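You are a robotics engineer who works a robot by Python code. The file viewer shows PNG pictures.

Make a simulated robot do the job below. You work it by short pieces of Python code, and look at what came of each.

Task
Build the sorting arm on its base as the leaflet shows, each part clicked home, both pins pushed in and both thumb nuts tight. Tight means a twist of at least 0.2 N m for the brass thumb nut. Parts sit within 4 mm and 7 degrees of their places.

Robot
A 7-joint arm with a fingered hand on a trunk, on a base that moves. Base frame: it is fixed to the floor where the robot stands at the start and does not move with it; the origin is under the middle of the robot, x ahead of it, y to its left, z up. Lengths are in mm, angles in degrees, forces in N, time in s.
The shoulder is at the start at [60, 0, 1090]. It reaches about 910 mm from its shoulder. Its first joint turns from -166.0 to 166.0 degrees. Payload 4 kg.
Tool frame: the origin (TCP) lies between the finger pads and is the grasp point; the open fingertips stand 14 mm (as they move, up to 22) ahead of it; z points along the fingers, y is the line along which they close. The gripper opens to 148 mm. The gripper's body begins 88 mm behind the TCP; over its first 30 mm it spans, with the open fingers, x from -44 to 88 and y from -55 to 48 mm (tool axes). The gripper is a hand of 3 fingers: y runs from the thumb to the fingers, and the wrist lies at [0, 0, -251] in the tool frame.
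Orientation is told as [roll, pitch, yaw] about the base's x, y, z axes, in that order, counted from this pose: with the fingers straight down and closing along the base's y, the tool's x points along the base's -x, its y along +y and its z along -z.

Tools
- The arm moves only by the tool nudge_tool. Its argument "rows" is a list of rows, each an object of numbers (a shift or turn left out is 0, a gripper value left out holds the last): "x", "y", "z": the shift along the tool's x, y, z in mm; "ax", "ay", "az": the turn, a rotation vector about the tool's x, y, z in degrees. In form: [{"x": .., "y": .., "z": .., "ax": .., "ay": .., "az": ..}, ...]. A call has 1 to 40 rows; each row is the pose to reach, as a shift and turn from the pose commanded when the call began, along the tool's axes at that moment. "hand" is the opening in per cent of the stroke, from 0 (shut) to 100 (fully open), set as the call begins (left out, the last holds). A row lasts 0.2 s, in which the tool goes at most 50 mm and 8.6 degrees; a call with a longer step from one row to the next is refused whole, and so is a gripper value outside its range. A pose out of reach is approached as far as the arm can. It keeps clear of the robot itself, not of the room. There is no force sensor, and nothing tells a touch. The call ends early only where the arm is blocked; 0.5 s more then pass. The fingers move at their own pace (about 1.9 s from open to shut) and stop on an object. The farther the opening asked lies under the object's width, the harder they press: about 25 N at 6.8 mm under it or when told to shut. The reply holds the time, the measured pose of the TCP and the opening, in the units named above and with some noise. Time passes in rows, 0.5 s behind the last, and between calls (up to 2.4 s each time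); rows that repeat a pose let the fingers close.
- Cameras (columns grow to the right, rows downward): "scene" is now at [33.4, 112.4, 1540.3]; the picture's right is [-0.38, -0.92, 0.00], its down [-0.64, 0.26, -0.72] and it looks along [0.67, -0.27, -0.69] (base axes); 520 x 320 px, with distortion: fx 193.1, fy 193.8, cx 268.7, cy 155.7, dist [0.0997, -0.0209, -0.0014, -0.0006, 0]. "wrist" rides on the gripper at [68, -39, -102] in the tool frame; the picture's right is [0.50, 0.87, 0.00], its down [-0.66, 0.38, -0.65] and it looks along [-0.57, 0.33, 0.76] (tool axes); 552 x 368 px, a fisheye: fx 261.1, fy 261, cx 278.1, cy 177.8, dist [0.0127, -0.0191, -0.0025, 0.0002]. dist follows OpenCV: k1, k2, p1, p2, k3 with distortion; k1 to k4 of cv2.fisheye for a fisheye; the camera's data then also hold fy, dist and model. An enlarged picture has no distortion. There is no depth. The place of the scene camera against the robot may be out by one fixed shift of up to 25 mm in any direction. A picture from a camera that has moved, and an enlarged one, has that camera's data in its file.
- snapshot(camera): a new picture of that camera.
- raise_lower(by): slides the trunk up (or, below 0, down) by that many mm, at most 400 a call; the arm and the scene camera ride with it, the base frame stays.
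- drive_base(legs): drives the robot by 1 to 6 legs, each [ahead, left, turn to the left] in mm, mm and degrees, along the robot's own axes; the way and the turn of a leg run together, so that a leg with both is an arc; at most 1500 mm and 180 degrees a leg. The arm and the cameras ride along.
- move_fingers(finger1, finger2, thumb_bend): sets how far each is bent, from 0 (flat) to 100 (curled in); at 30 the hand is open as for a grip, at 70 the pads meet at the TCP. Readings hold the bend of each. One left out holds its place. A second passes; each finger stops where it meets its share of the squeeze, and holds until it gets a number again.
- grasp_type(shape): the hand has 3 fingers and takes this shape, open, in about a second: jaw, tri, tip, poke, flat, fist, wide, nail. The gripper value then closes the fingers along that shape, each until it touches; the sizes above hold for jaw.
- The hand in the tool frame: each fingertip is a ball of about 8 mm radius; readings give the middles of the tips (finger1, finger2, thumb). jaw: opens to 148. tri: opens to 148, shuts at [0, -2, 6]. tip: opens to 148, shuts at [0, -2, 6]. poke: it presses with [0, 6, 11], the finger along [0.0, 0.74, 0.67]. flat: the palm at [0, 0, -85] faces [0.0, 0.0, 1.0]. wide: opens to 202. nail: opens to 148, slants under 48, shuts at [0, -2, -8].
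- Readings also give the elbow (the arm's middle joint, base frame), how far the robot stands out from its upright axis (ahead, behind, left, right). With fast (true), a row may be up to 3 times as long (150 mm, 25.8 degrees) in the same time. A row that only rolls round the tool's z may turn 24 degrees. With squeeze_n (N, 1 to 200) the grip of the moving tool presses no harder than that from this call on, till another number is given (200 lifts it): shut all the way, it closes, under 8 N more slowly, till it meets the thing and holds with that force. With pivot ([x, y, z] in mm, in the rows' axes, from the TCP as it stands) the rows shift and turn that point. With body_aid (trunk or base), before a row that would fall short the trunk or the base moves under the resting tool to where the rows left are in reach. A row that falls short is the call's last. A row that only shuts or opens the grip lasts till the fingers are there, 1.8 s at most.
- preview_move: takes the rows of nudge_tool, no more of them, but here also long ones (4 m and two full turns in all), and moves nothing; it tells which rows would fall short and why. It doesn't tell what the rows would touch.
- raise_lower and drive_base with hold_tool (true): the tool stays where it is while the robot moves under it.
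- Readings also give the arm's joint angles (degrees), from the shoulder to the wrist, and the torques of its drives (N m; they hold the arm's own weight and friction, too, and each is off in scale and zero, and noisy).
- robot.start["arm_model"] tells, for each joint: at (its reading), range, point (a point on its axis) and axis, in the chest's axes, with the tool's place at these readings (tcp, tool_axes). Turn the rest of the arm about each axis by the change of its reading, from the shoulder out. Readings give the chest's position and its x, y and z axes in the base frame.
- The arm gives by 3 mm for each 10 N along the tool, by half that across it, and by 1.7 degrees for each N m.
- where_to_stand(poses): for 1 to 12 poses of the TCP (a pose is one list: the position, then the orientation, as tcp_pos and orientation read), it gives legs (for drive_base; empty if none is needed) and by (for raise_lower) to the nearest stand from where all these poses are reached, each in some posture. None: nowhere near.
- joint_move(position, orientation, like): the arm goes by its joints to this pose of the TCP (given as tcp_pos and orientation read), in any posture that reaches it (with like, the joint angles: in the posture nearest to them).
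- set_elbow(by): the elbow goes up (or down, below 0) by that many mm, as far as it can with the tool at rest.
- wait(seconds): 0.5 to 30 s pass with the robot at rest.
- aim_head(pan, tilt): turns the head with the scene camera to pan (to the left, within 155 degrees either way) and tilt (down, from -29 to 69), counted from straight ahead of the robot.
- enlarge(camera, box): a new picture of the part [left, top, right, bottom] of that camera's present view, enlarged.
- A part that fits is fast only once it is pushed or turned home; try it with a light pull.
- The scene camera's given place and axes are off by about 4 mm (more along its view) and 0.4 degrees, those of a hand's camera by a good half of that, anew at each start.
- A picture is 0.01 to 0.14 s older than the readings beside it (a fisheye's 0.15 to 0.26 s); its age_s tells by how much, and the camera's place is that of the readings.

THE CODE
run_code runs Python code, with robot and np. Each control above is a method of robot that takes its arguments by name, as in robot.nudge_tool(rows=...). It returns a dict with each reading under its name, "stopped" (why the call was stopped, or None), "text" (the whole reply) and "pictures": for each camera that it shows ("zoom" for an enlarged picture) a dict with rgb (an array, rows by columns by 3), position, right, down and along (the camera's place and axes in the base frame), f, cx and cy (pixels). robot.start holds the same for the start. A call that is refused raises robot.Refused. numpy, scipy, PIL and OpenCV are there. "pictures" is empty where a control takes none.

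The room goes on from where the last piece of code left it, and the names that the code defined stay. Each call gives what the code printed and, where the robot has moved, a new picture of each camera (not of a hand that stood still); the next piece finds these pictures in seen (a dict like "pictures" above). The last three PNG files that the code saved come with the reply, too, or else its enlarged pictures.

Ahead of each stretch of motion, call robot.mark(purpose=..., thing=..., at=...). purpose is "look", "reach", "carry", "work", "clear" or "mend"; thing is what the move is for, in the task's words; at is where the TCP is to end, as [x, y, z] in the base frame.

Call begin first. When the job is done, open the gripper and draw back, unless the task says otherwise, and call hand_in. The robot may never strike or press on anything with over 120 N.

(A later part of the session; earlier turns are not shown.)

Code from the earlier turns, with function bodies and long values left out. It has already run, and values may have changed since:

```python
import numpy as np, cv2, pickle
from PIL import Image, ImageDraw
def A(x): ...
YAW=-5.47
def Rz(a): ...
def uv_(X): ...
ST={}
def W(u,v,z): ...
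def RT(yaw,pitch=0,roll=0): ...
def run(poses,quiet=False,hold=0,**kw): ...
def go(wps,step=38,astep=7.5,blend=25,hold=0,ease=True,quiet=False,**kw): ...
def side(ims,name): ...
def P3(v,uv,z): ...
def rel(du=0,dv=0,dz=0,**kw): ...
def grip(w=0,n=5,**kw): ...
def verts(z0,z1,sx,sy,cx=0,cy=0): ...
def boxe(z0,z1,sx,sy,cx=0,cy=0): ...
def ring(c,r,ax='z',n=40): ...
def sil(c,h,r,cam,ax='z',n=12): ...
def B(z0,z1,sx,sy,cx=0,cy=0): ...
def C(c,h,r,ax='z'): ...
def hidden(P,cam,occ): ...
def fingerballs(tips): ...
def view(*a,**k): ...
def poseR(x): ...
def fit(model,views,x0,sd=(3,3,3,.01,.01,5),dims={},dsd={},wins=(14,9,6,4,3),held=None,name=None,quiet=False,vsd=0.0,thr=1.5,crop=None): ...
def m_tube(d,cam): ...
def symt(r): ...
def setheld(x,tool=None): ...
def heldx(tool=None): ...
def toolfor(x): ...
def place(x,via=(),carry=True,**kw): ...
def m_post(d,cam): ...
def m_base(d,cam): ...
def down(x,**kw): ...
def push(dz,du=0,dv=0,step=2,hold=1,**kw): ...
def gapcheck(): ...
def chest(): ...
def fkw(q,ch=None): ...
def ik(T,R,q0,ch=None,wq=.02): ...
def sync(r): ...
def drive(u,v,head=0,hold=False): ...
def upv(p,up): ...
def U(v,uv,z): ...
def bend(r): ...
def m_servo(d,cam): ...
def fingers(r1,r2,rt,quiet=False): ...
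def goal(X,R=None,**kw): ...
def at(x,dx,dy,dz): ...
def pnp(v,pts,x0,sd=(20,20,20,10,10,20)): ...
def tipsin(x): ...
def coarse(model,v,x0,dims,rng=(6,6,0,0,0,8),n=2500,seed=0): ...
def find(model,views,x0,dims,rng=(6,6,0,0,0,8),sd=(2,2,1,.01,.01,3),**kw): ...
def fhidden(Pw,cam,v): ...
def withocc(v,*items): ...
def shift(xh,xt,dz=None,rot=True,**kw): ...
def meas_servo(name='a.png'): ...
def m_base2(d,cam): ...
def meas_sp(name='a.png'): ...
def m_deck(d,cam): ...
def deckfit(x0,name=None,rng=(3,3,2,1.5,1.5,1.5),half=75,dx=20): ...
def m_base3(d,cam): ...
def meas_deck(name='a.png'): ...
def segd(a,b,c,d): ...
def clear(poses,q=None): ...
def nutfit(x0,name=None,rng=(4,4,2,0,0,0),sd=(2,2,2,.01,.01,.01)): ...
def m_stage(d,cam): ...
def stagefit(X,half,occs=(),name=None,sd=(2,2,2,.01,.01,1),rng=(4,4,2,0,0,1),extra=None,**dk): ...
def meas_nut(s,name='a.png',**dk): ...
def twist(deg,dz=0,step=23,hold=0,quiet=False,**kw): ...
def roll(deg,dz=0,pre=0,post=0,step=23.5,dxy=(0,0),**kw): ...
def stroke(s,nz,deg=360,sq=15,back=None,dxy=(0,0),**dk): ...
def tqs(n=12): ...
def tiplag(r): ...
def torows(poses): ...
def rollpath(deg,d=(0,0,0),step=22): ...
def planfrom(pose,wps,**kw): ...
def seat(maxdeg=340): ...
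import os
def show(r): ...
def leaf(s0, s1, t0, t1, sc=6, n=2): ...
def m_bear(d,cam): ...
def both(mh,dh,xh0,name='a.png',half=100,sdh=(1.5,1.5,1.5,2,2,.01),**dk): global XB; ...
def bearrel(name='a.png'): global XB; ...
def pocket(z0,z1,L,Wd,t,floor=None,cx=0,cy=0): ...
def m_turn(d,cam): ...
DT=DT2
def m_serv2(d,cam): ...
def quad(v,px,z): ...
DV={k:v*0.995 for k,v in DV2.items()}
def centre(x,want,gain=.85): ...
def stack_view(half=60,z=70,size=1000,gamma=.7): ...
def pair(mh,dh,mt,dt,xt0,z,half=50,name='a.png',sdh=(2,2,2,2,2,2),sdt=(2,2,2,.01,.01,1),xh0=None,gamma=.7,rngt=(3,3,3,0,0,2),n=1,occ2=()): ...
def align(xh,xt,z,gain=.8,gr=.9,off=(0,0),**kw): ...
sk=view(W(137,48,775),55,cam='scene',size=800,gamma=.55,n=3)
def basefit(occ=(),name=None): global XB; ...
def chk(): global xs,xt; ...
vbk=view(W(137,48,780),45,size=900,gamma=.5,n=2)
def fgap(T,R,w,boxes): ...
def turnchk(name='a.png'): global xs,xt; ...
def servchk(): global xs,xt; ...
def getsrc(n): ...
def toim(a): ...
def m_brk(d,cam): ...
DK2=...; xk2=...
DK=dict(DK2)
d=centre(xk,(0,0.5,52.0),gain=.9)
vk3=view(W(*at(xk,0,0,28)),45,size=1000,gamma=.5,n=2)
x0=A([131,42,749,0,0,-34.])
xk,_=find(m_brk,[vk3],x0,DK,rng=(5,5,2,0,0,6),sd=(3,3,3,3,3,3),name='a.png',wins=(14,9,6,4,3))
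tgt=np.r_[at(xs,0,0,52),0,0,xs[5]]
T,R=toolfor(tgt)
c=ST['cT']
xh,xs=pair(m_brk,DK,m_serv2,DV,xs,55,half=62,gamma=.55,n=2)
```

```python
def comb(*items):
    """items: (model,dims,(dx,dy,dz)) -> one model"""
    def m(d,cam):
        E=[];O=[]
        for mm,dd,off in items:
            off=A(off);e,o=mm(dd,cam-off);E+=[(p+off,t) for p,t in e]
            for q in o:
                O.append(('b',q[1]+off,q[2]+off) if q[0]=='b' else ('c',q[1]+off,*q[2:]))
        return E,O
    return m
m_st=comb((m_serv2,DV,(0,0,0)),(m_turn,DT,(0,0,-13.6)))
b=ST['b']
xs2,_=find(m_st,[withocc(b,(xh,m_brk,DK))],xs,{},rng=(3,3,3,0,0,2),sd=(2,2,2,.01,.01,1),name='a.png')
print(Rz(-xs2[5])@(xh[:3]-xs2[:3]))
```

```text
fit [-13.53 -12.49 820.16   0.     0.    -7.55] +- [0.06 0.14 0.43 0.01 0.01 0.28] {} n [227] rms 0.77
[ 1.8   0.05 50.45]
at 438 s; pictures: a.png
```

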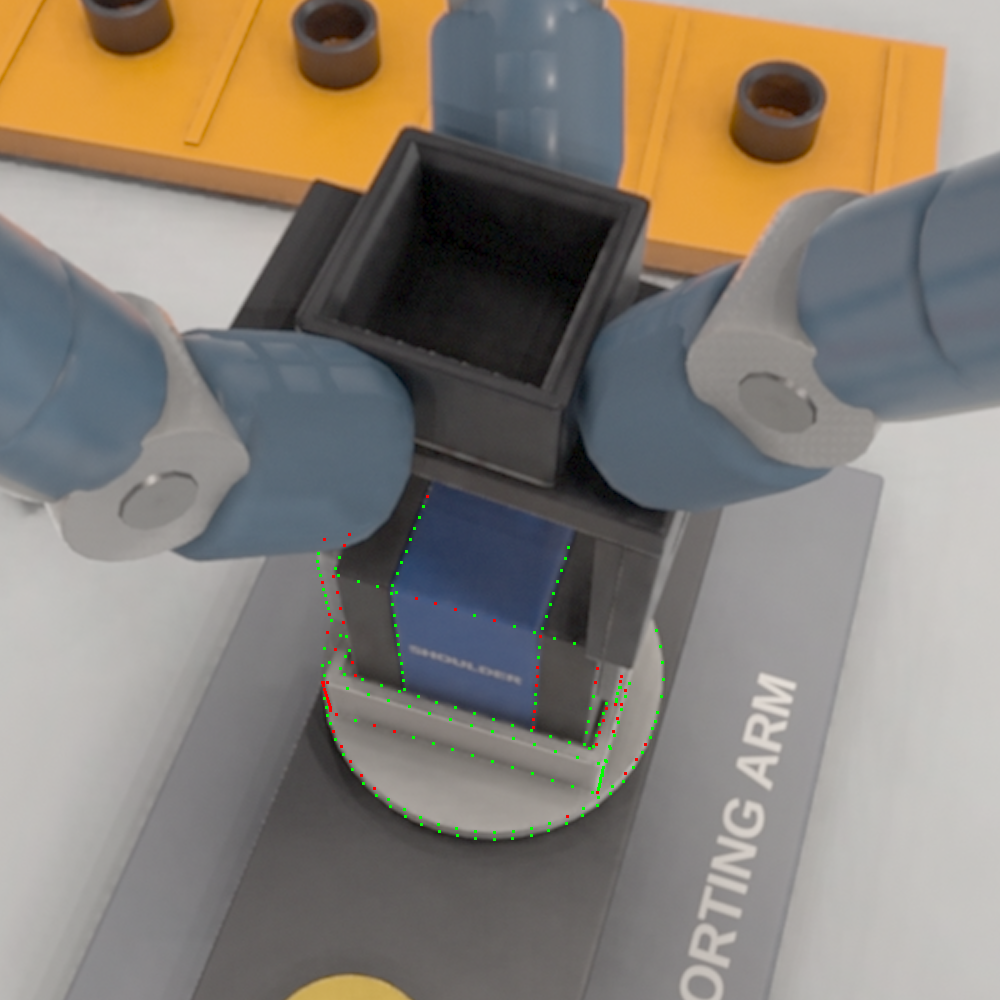

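```python
xs=xs2;xs[5]=-7.9
align(xh,xs,47,gain=.85,gr=.95)
xh,xs=pair(m_brk,DK,m_st,{},xs,50,half=60,gamma=.55,n=2)
print(xh,xs,ST['r']['joint torques'])
```

```text
t439 uvz [-17.66 -10.05 914.78] rpy [  -1.98    0.96 -107.46] err [0.93 0.95 0.42] [-0.05 -0.01 -0.23] w 31.4 q [ 41  31 -10 118   9  34 -40] elb [-121  148 1424] chest z 1150.9
fit [-14.04 -11.36 867.36   0.5    0.47  -8.35] +- [0.09 0.2  0.22 0.25 0.13 0.17] {} n [134] rms 0.75
fit [-13.61 -12.49 819.67   0.     0.    -8.04] +- [0.07 0.15 0.5  0.01 0.01 0.28] {} n [204] rms 0.77
held-target [-0.58  1.06 47.69] rot [ 0.5   0.47 -0.32] J2 -14.45
held [-0.96  5.48 47.25]
[-14.04 -11.36 867.36   0.5    0.47  -8.35] [-13.61 -12.49 819.67   0.     0.    -8.04] [-0.38, -14.45, -0.12, -3.82, 0.01, 0.09, 0.03]
at 439 s; pictures: scene, wrist, a.png
```

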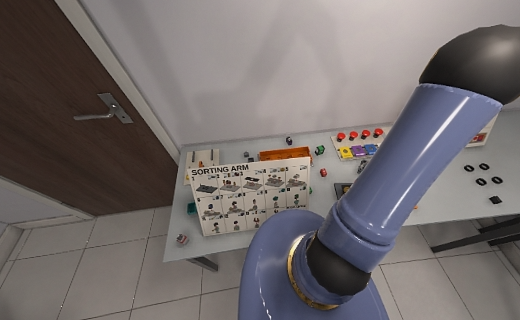

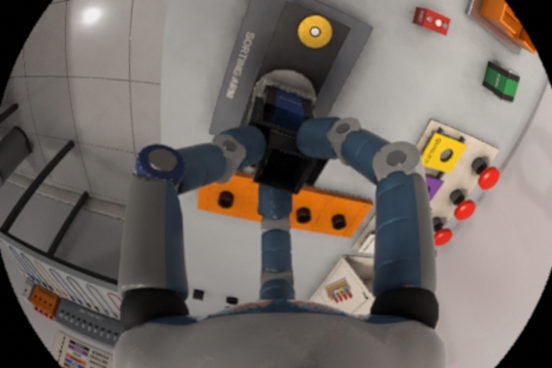

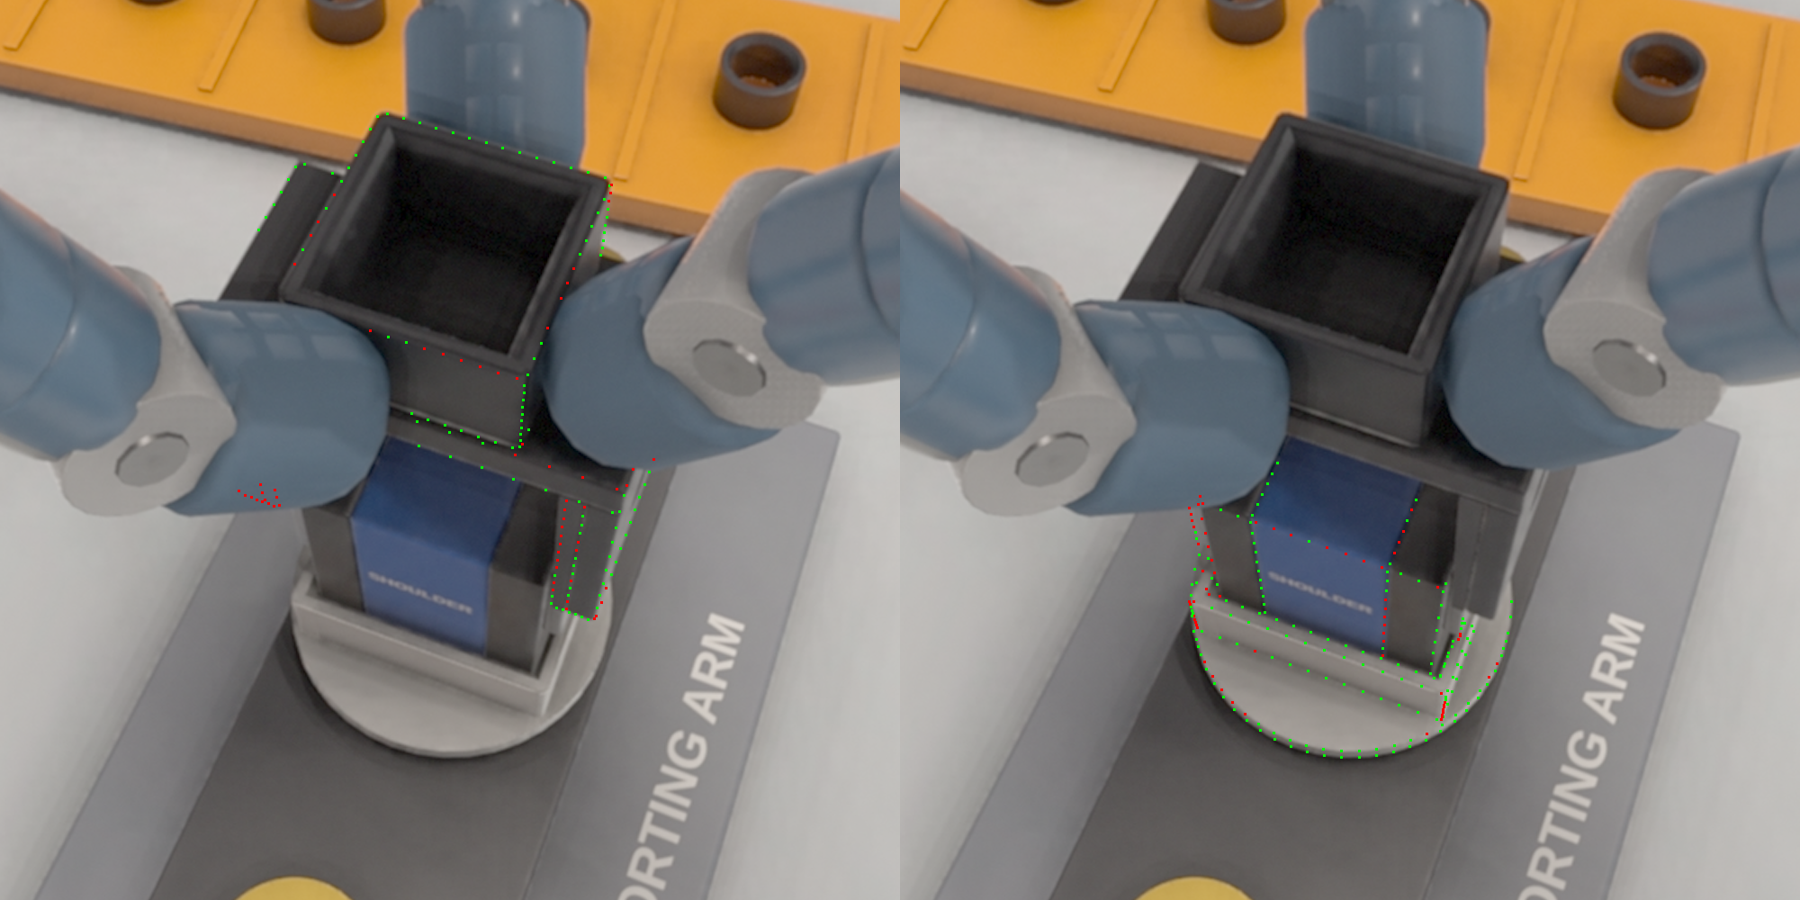

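```python
d=Rz(xs[5])@A([0.4,-0.7,0])
c=ST['cT'];dd=Rz(YAW)@d
go([(c+dd+[0,0,-2],ST['cR']),(c+dd+[0,0,-10],ST['cR'])],step=3,blend=0,hold=1)
xh,xs=pair(m_brk,DK,m_st,{},xs,45,half=60,gamma=.55,n=2)
print(xh,xs,ST['r']['joint torques'])
```

```text
t441 uvz [-16.78 -12.28 907.77] rpy [  -2.08    0.92 -107.57] err [ 1.51 -0.53  3.4 ] [-0.06  0.11 -0.33] w 32.5 q [ 41  32 -10 118   9  33 -40] elb [-117  147 1417] chest z 1150.9
fit [-13.12 -13.29 860.11   2.18   2.99  -5.71] +- [0.12 0.22 0.28 0.24 0.19 0.24] {} n [117] rms 0.75
fit [-15.43 -12.95 819.17   0.    -0.    -7.97] +- [0.06 0.14 0.46 0.01 0.01 0.27] {} n [200] rms 0.77
held-target [ 2.33 -0.02 40.94] rot [2.18 2.99 2.26] J2 -10.55
held [-0.62  5.52 47.48]
[-13.12 -13.29 860.11   2.18   2.99  -5.71] [-15.43 -12.95 819.17   0.    -0.    -7.97] [0.11, -10.55, 0.17, -0.84, 0.06, 0.28, -0.01]
at 441 s; pictures: scene, wrist, a.png
```

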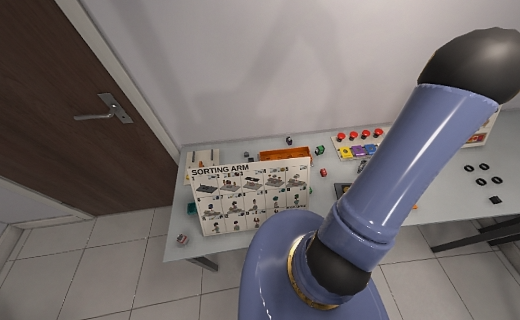

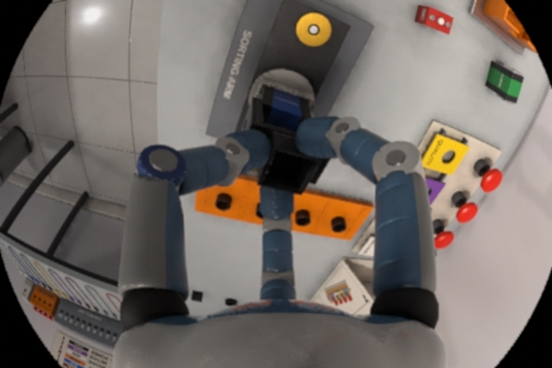

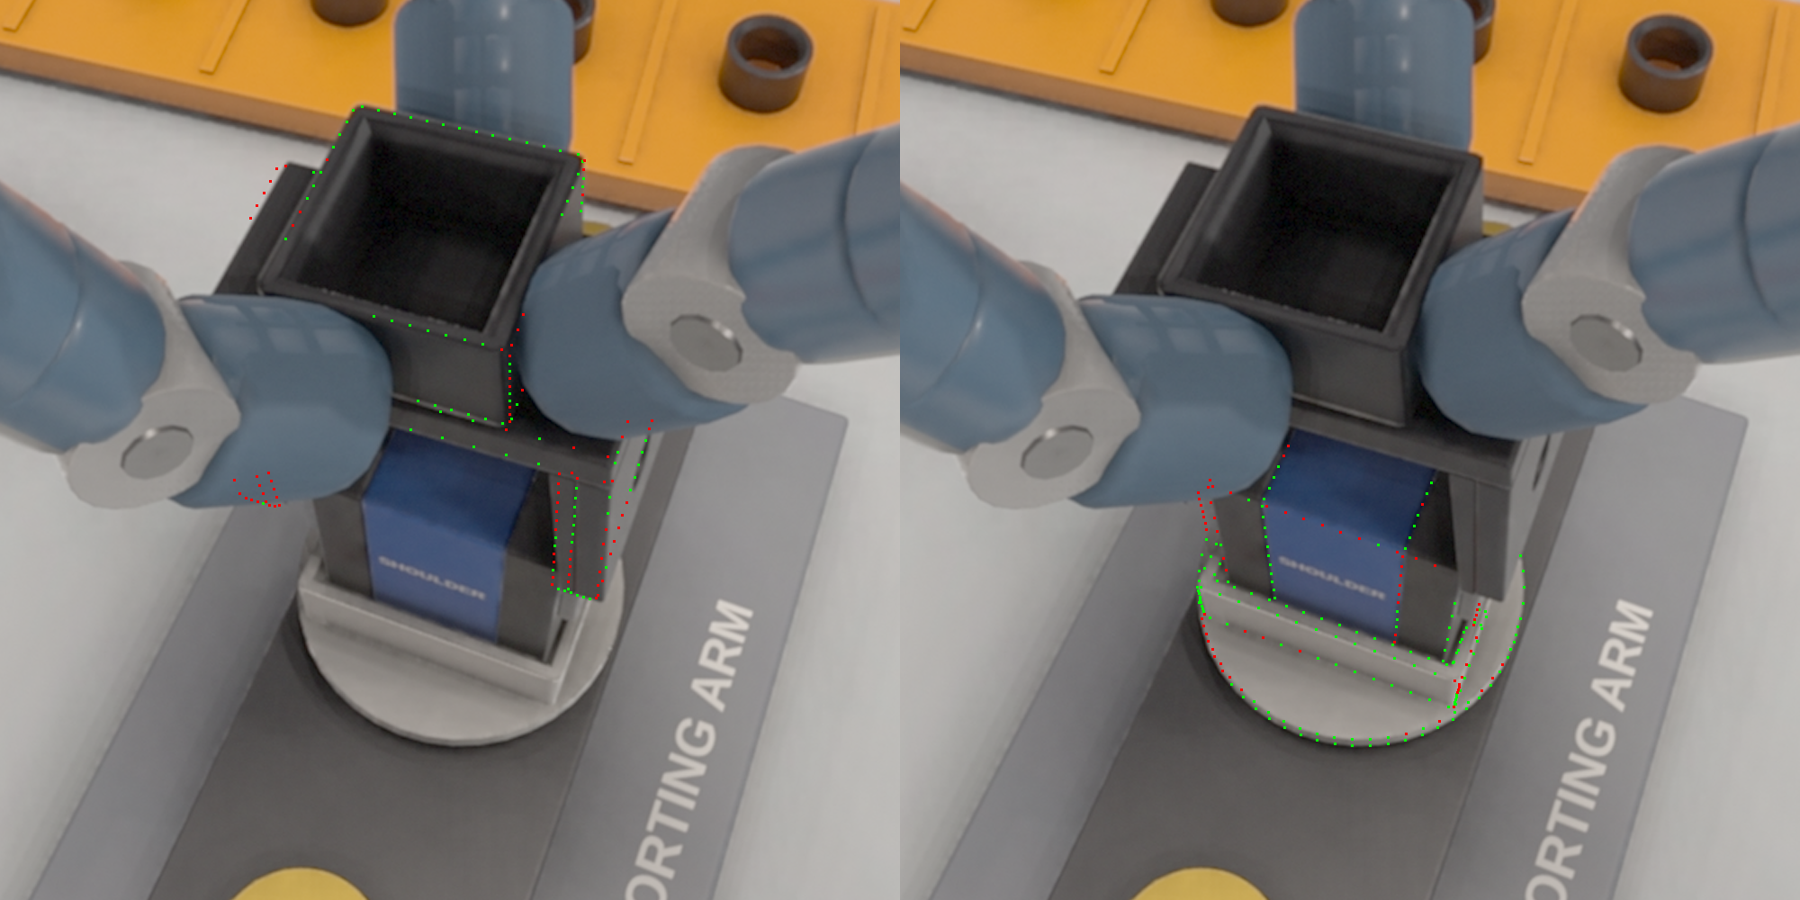

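```python
b=ST['b']
xh2,_=find(m_brk,[withocc(b,(xs,m_st,{}))],xh+[0,0,0,0,2,0],DK,rng=(2,2,2,3,3,3),sd=(3,3,3,4,4,4),name='b.png',wins=(14,9,6,4,3))
print(Rz(-xs[5])@(xh2[:3]-xs[:3]))
z=view(W(*at(xs,-15,8,45)),22,size=900,gamma=.45,n=3,name='c.png')
side([Image.open('b.png').resize((900,900)),Image.open('c.png')],'a.png');os.remove('b.png');os.remove('c.png')
```

```text
fit [-14.78 -13.43 861.09   0.72   5.06  -7.82] +- [0.08 0.2  0.22 0.25 0.12 0.18] {} n [127] rms 0.65
[ 0.71 -0.39 41.92]
at 441 s; pictures: a.png
```

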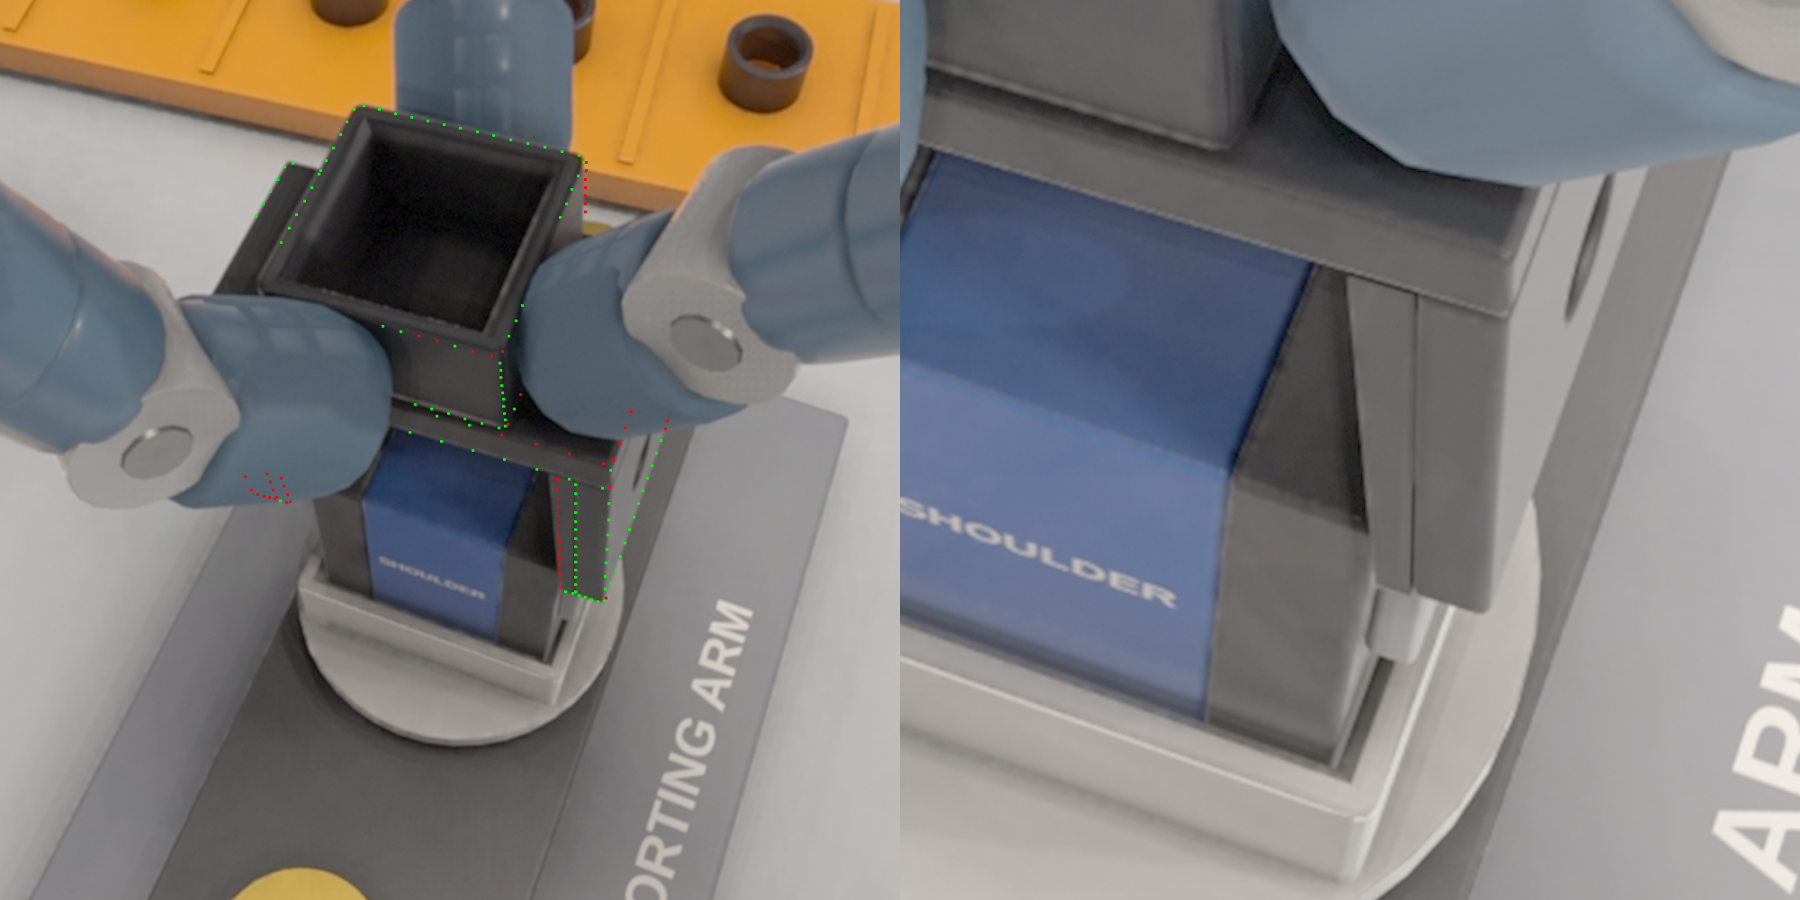

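```python
c=ST['cT'];dd=Rz(YAW)@Rz(xs[5])@A([-1.4,0.3,0])
run([(c+[0,0,2.5],ST['cR']),(c+dd+[0,0,2.5],ST['cR'])],hold=1)
xh,xs=pair(m_brk,DK,m_st,{},xs,45,half=60,gamma=.55,n=2,xh0=xh2,sdh=(3,3,3,4,4,4))
print(xh,xs,ST['r']['joint torques'])
```

```text
t442 uvz [-18.53 -10.03 907.46] rpy [  -1.89    0.94 -107.45] err [1.1  1.24 0.59] [-0.09 -0.08 -0.22] w 31.6 q [ 42  32 -10 118   9  33 -41] elb [-118  149 1418] chest z 1150.8
fit [-16.09 -11.53 860.8    0.36   3.74  -8.5 ] +- [0.08 0.2  0.21 0.25 0.12 0.18] {} n [127] rms 0.66
fit [-16.18 -11.57 818.68   0.    -0.    -7.66] +- [0.06 0.15 0.47 0.01 0.01 0.27] {} n [196] rms 0.8
held-target [ 0.08  0.05 42.12] rot [ 0.36  3.74 -0.84] J2 -13.63
held [-1.46  4.32 46.52]
[-16.09 -11.53 860.8    0.36   3.74  -8.5 ] [-16.18 -11.57 818.68   0.    -0.    -7.66] [-0.44, -13.63, 0.18, -2.87, 0.07, 0.15, 0.04]
at 442 s; pictures: scene, wrist, a.png
```

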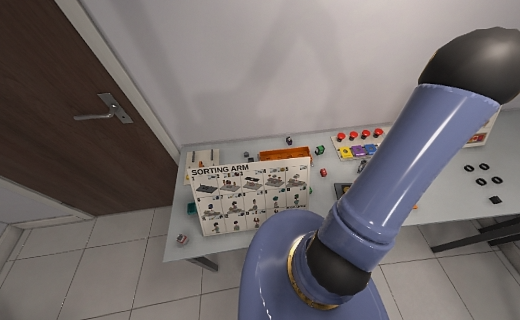

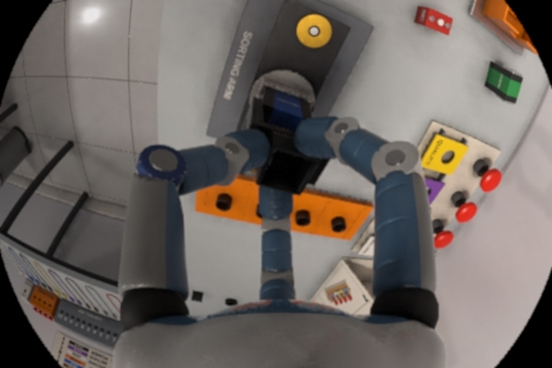

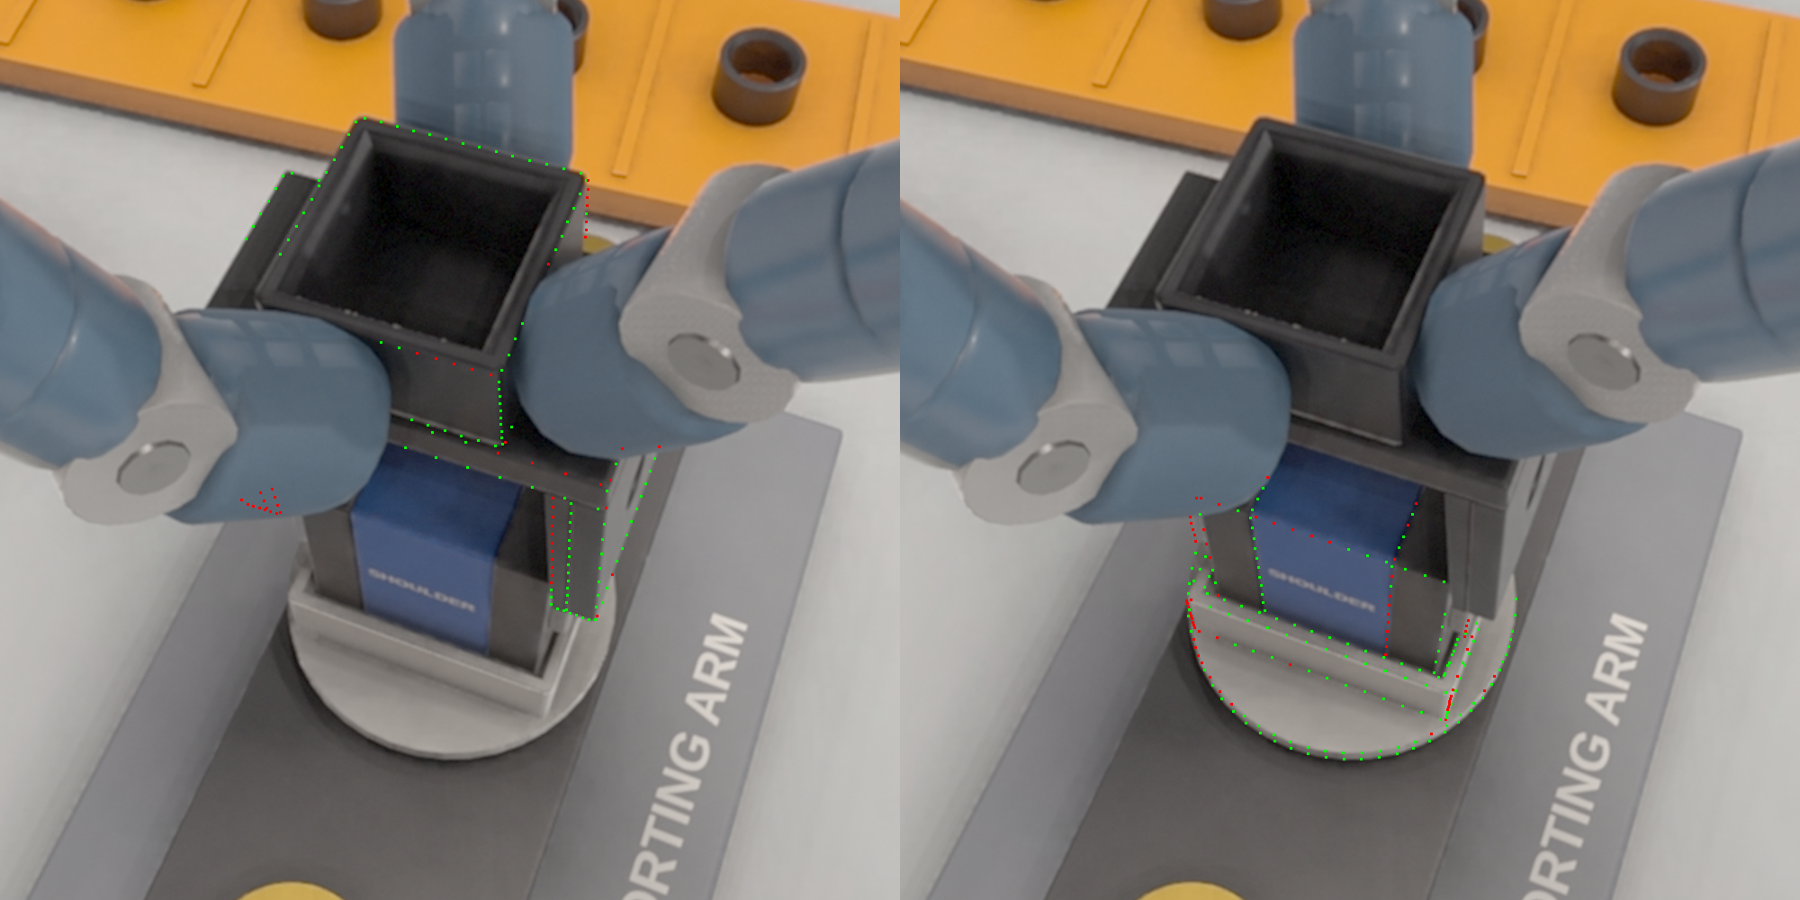

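```python
g=np.r_[at(xs,-0.3,0,39.5),0,0.3,xs[5]]
shift(xh,g,step=1.5,astep=1.3,hold=1)
xh,xs=pair(m_brk,DK,m_st,{},xs,45,half=60,gamma=.55,n=2,sdh=(3,3,3,4,4,4))
print(xh,xs,ST['r']['joint torques'])
```

```text
t443 uvz [-21.68  -9.98 903.85] rpy [   1.58    1.7  -106.43] err [ 1.15  1.07 -0.15] [-0.04 -0.18 -0.13] w 31.3 q [ 46  31  -7 121  12  29 -46] elb [-135  141 1422] chest z 1150.9
fit [-15.06 -11.95 856.9   -0.61  -1.56  -8.91] +- [0.1  0.21 0.23 0.25 0.14 0.18] {} n [141] rms 0.68
fit [-15.23 -11.94 819.04   0.    -0.    -8.43] +- [0.09 0.17 0.55 0.01 0.01 0.29] {} n [168] rms 0.79
held-target [ 0.17  0.02 37.86] rot [-0.62 -1.56 -0.48] J2 -14.01
held [-1.41  5.62 47.1 ]
[-15.06 -11.95 856.9   -0.61  -1.56  -8.91] [-15.23 -11.94 819.04   0.    -0.    -8.43] [-0.45, -14.01, 0.06, -3.42, 0.06, 0.15, 0.04]
at 443 s; pictures: scene, wrist, a.png
```

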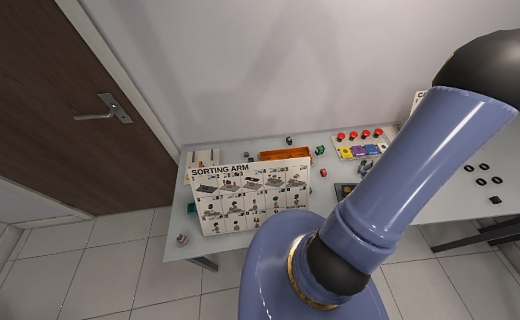

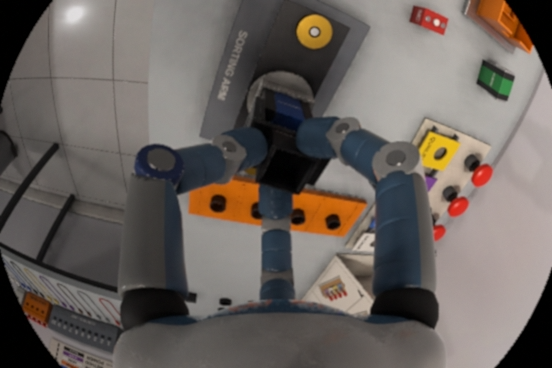

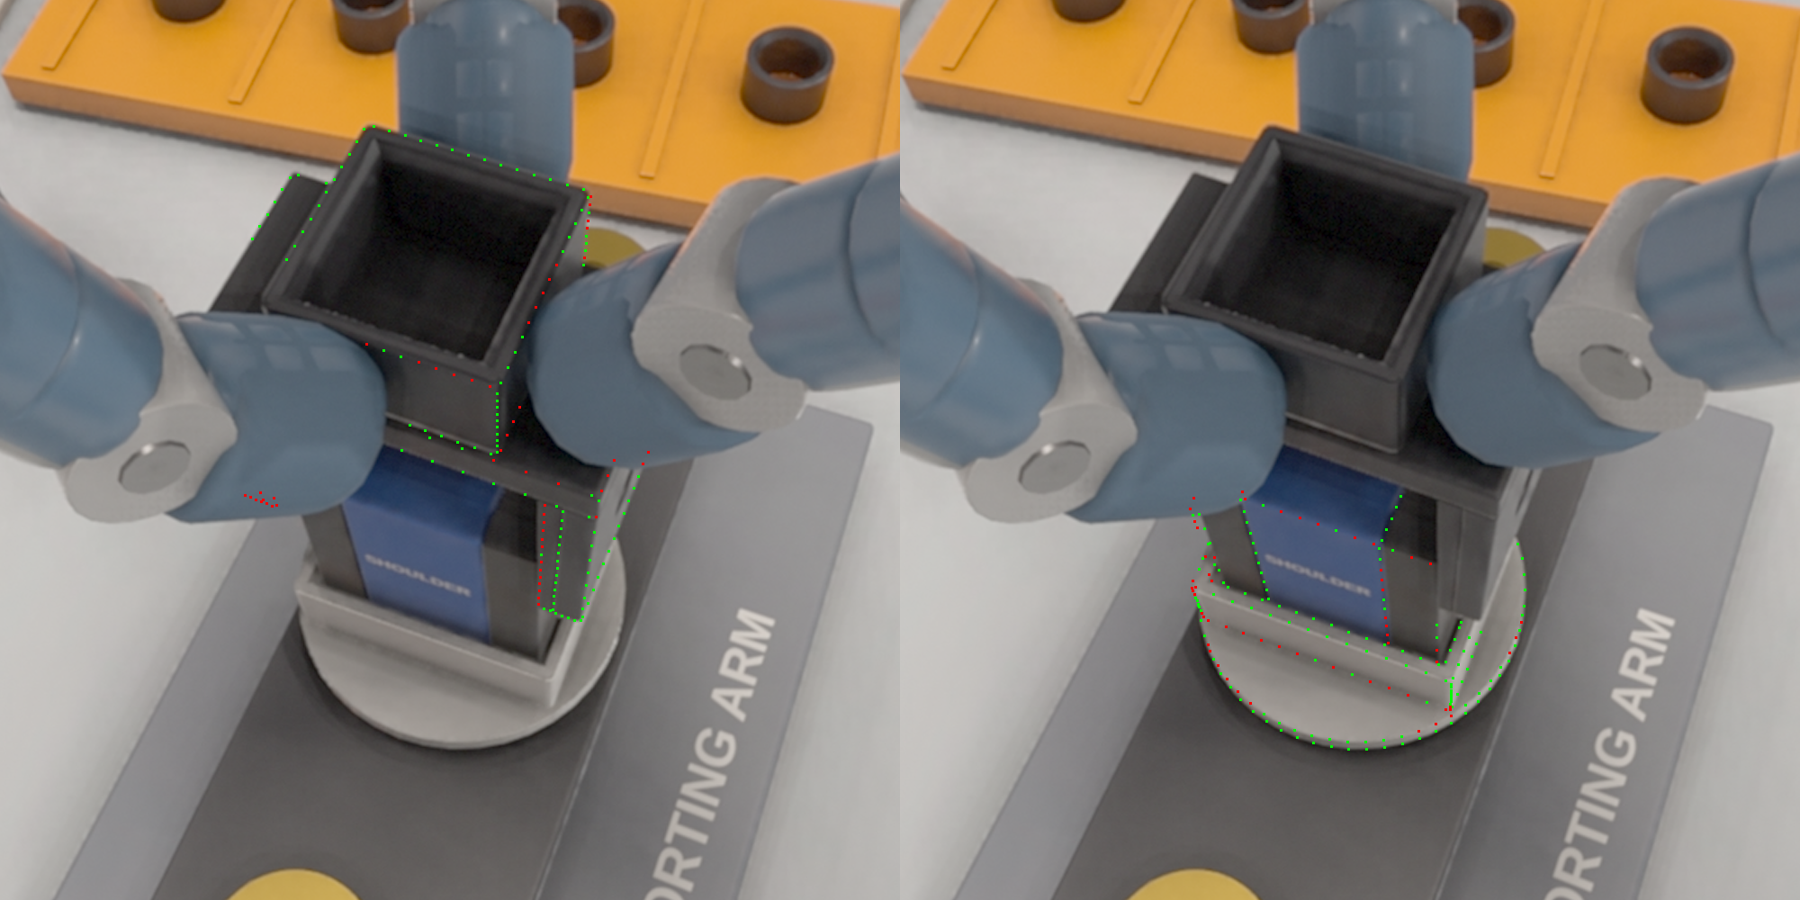

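```python
g=np.r_[at(xs,0,0,34),0,0,xs[5]]
shift(xh,g,step=4,astep=1.6)
rel(0,0,-19,step=5,hold=1)
xh,xs=pair(m_brk,DK,m_st,{},xs,35,half=60,gamma=.55,n=2,sdh=(3,3,3,4,4,4))
print(xh,xs,ST['r']['joint torques'])
```

```text
t444 uvz [-19.42  -9.66 900.46] rpy [  -0.21    1.72 -105.82] err [2.32 1.93 0.13] [-0.12 -0.04  0.05] w 31.9 q [ 45  32  -8 119  11  30 -45] elb [-124  138 1419] chest z 1150.9
t446 uvz [-19.85 -11.94 885.23] rpy [  -0.31    1.69 -105.94] err [ 1.9  -0.35  3.91] [-0.13  0.07 -0.06] w 33.9 q [ 45  34  -7 119  11  28 -45] elb [-116  126 1409] chest z 1150.3
fit [-14.68 -13.   839.34  -0.01   0.05  -8.6 ] +- [0.1  0.22 0.24 0.27 0.15 0.19] {} n [133] rms 0.62
fit [-14.54 -12.82 819.05   0.    -0.    -8.07] +- [0.08 0.2  0.6  0.01 0.01 0.3 ] {} n [133] rms 0.82
held-target [-0.11 -0.21 20.29] rot [-0.02  0.05 -0.53] J2 -8.96
held [-0.96  5.51 45.85]
[-14.68 -13.   839.34  -0.01   0.05  -8.6 ] [-14.54 -12.82 819.05   0.    -0.    -8.07] [-0.42, -8.96, 0.49, -1.8, 0.07, -0.39, 0.03]
at 446 s; pictures: scene, wrist, a.png
```

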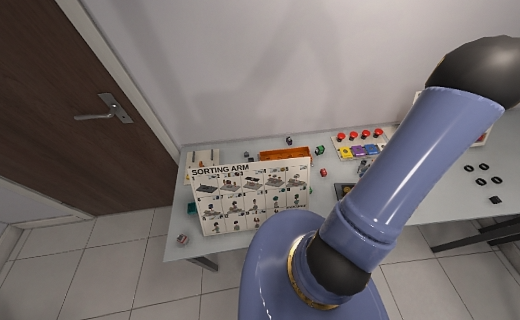

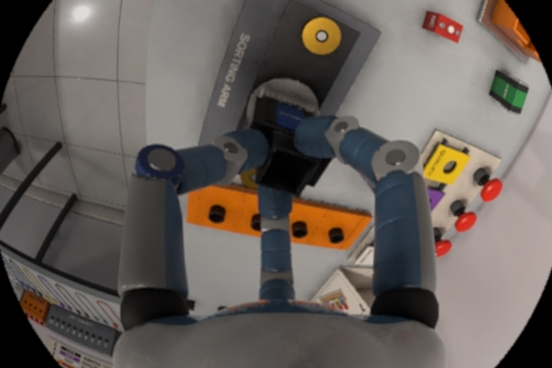

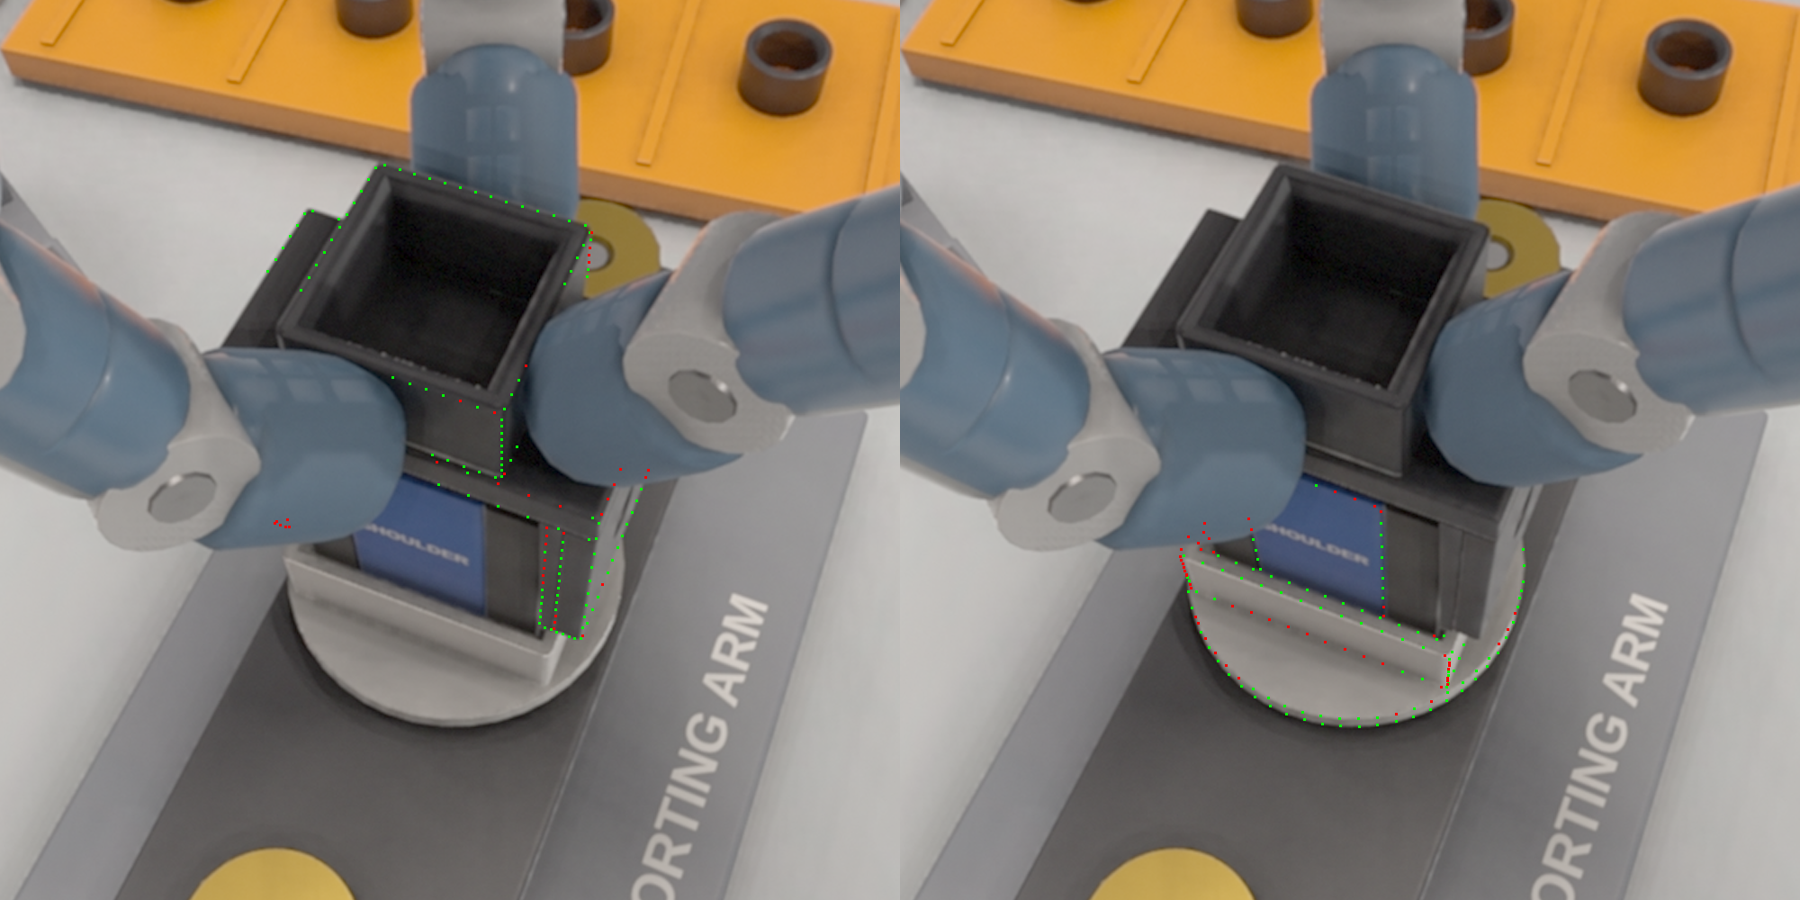

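```python
def hitplane(v,px,x,axis,val):
    """pixel -> part coordinates on the plane part[axis]=val"""
    d=v['along']+(px[0]-v['cx'])/v['f']*A(v['right'])+(px[1]-v['cy'])/v['f']*A(v['down'])
    M=poseR(A(x));o=(A(v['position'])-W(*x[:3]))@M;dd=d@M;t=(val-o[axis])/dd[axis];return o+t*dd
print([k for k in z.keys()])
try:
    for px in [(690,245),(672,318),(708,175),(590,610),(605,315)]:
        print(px,hitplane(z,px,xh2,0,-DK['L']/2))
except Exception as e: print(e)
print(getsrc('U'))
z2=view(W(*at(xs,-20,0,33)),22,size=900,gamma=.45,n=3,name='c.png')
side([Image.fromarray(np.uint8(vbk['rgb'])) if 'rgb' in vbk else Image.open('c.png'),Image.open('c.png')],'a.png');os.remove('c.png')
```

```text
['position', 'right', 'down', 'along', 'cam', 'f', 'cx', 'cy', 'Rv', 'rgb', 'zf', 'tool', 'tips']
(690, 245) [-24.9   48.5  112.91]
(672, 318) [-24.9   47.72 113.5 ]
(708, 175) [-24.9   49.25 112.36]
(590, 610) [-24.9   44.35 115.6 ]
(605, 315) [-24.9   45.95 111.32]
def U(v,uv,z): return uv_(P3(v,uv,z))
at 446 s; pictures: a.png
```

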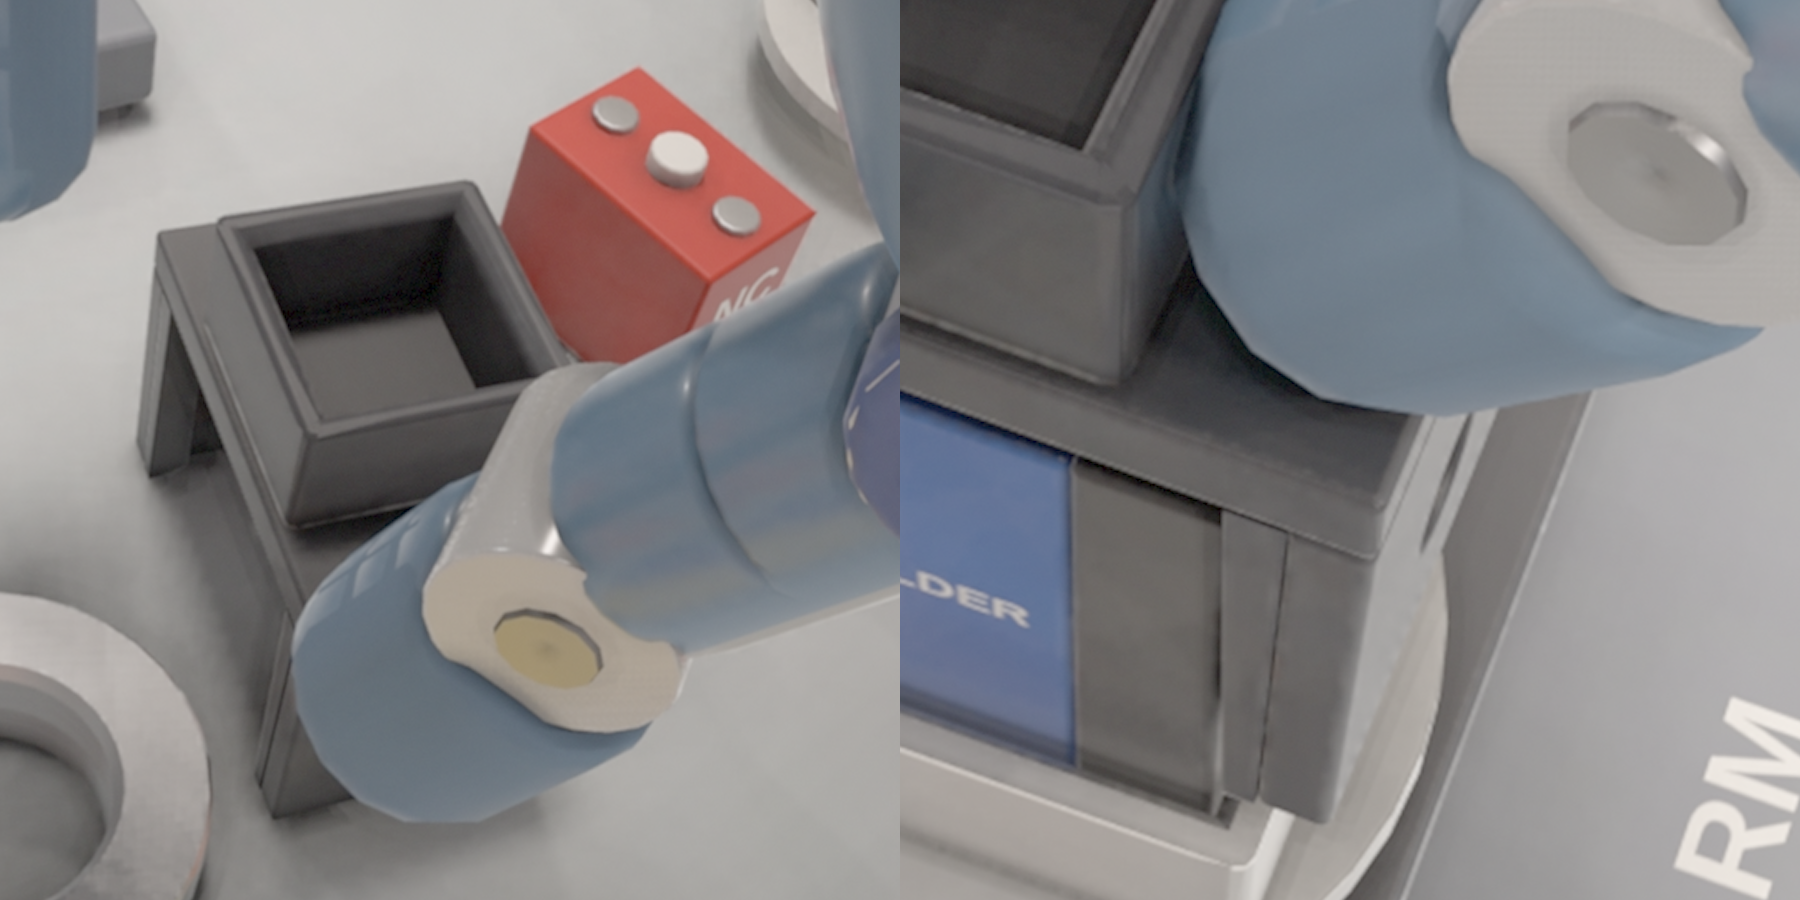

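```python
def hitplane(v,px,x,axis,val):
    p=A(v['position']);d=P3(v,px,p[2]-100)-p
    M=poseR(A(x));o=(p-W(*x[:3]))@M;dd=d@M;t=(val-o[axis])/dd[axis];return o+t*dd
for px in [(690,245),(672,318),(708,175)]:
    print(px,hitplane(z,px,xh2,1,0))
for px in [(590,610),(605,315)]:
    print(px,hitplane(z,px,xh2,1,DK['W']/2))
for px in [(548,480),(422,820),(470,555)]:
    print(px,hitplane(z2,px,xh,1,0),hitplane(z2,px,xh,1,DK['W']/2))
Image.fromarray(np.uint8(sk['rgb'])).save('a.png')
```

```text
(690, 245) [-25.51   0.    11.87]
(672, 318) [-25.09   0.     3.84]
(708, 175) [-25.92   0.    18.93]
(590, 610) [-25.55  13.94  -2.32]
(605, 315) [-25.06  13.94  30.21]
(548, 480) [-25.57   0.    11.9 ] [-27.55  13.94  39.61]
(422, 820) [-22.52   0.   -40.94] [-25.11  13.94  -2.64]
(470, 555) [-22.39   0.     0.36] [-25.01  13.94  30.38]
at 446 s; pictures: a.png
```

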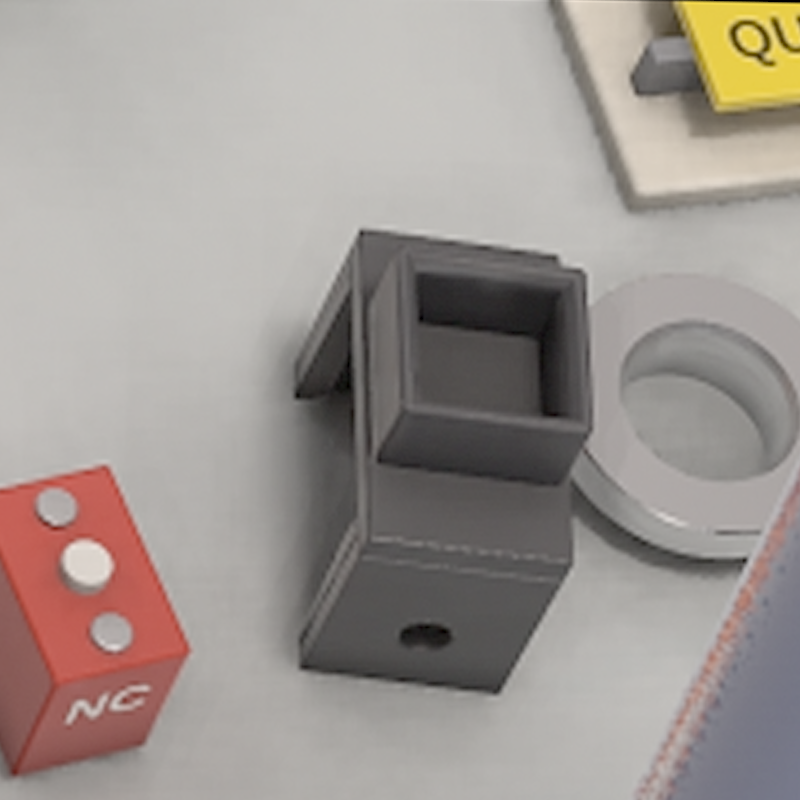

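```python
robot.mark(purpose='work',thing='black bracket',at=list(ST['T']))
rel(0,0,-2.5,step=1.5,hold=1)
xh,xs=pair(m_brk,DK,m_st,{},xs,35,half=60,gamma=.55,n=2,sdh=(3,3,3,4,4,4))
print(xh,xs,ST['r']['joint torques'],ST['r']['fingertips'])
```

```text
t447 uvz [-20.18 -11.66 884.97] rpy [  -0.26    1.6  -105.96] err [ 1.56 -0.07  6.14] [-0.23  0.04 -0.09] w 34.4 q [ 45  34  -7 119  11  28 -45] elb [-116  126 1409] chest z 1150.3
fit [-14.44 -13.01 839.17  -0.01  -0.57  -8.39] +- [0.12 0.24 0.29 0.27 0.16 0.21] {} n [122] rms 0.78
fit [-15.09 -12.61 819.03   0.    -0.    -7.68] +- [0.09 0.21 0.6  0.01 0.01 0.3 ] {} n [127] rms 0.9
held-target [ 0.7  -0.31 20.14] rot [-0.01 -0.57 -0.71] J2 -7.6
held [-1.    6.1  45.76]
[-14.44 -13.01 839.17  -0.01  -0.57  -8.39] [-15.09 -12.61 819.03   0.    -0.    -7.68] [-1.04, -7.6, 0.46, -0.27, 0.11, -0.21, 0.05] [[18.7, 7.4, 2.8], [-18.7, 9.1, 3.1], [0.8, -13.8, 1.4]]
at 447 s; pictures: scene, wrist, a.png
```

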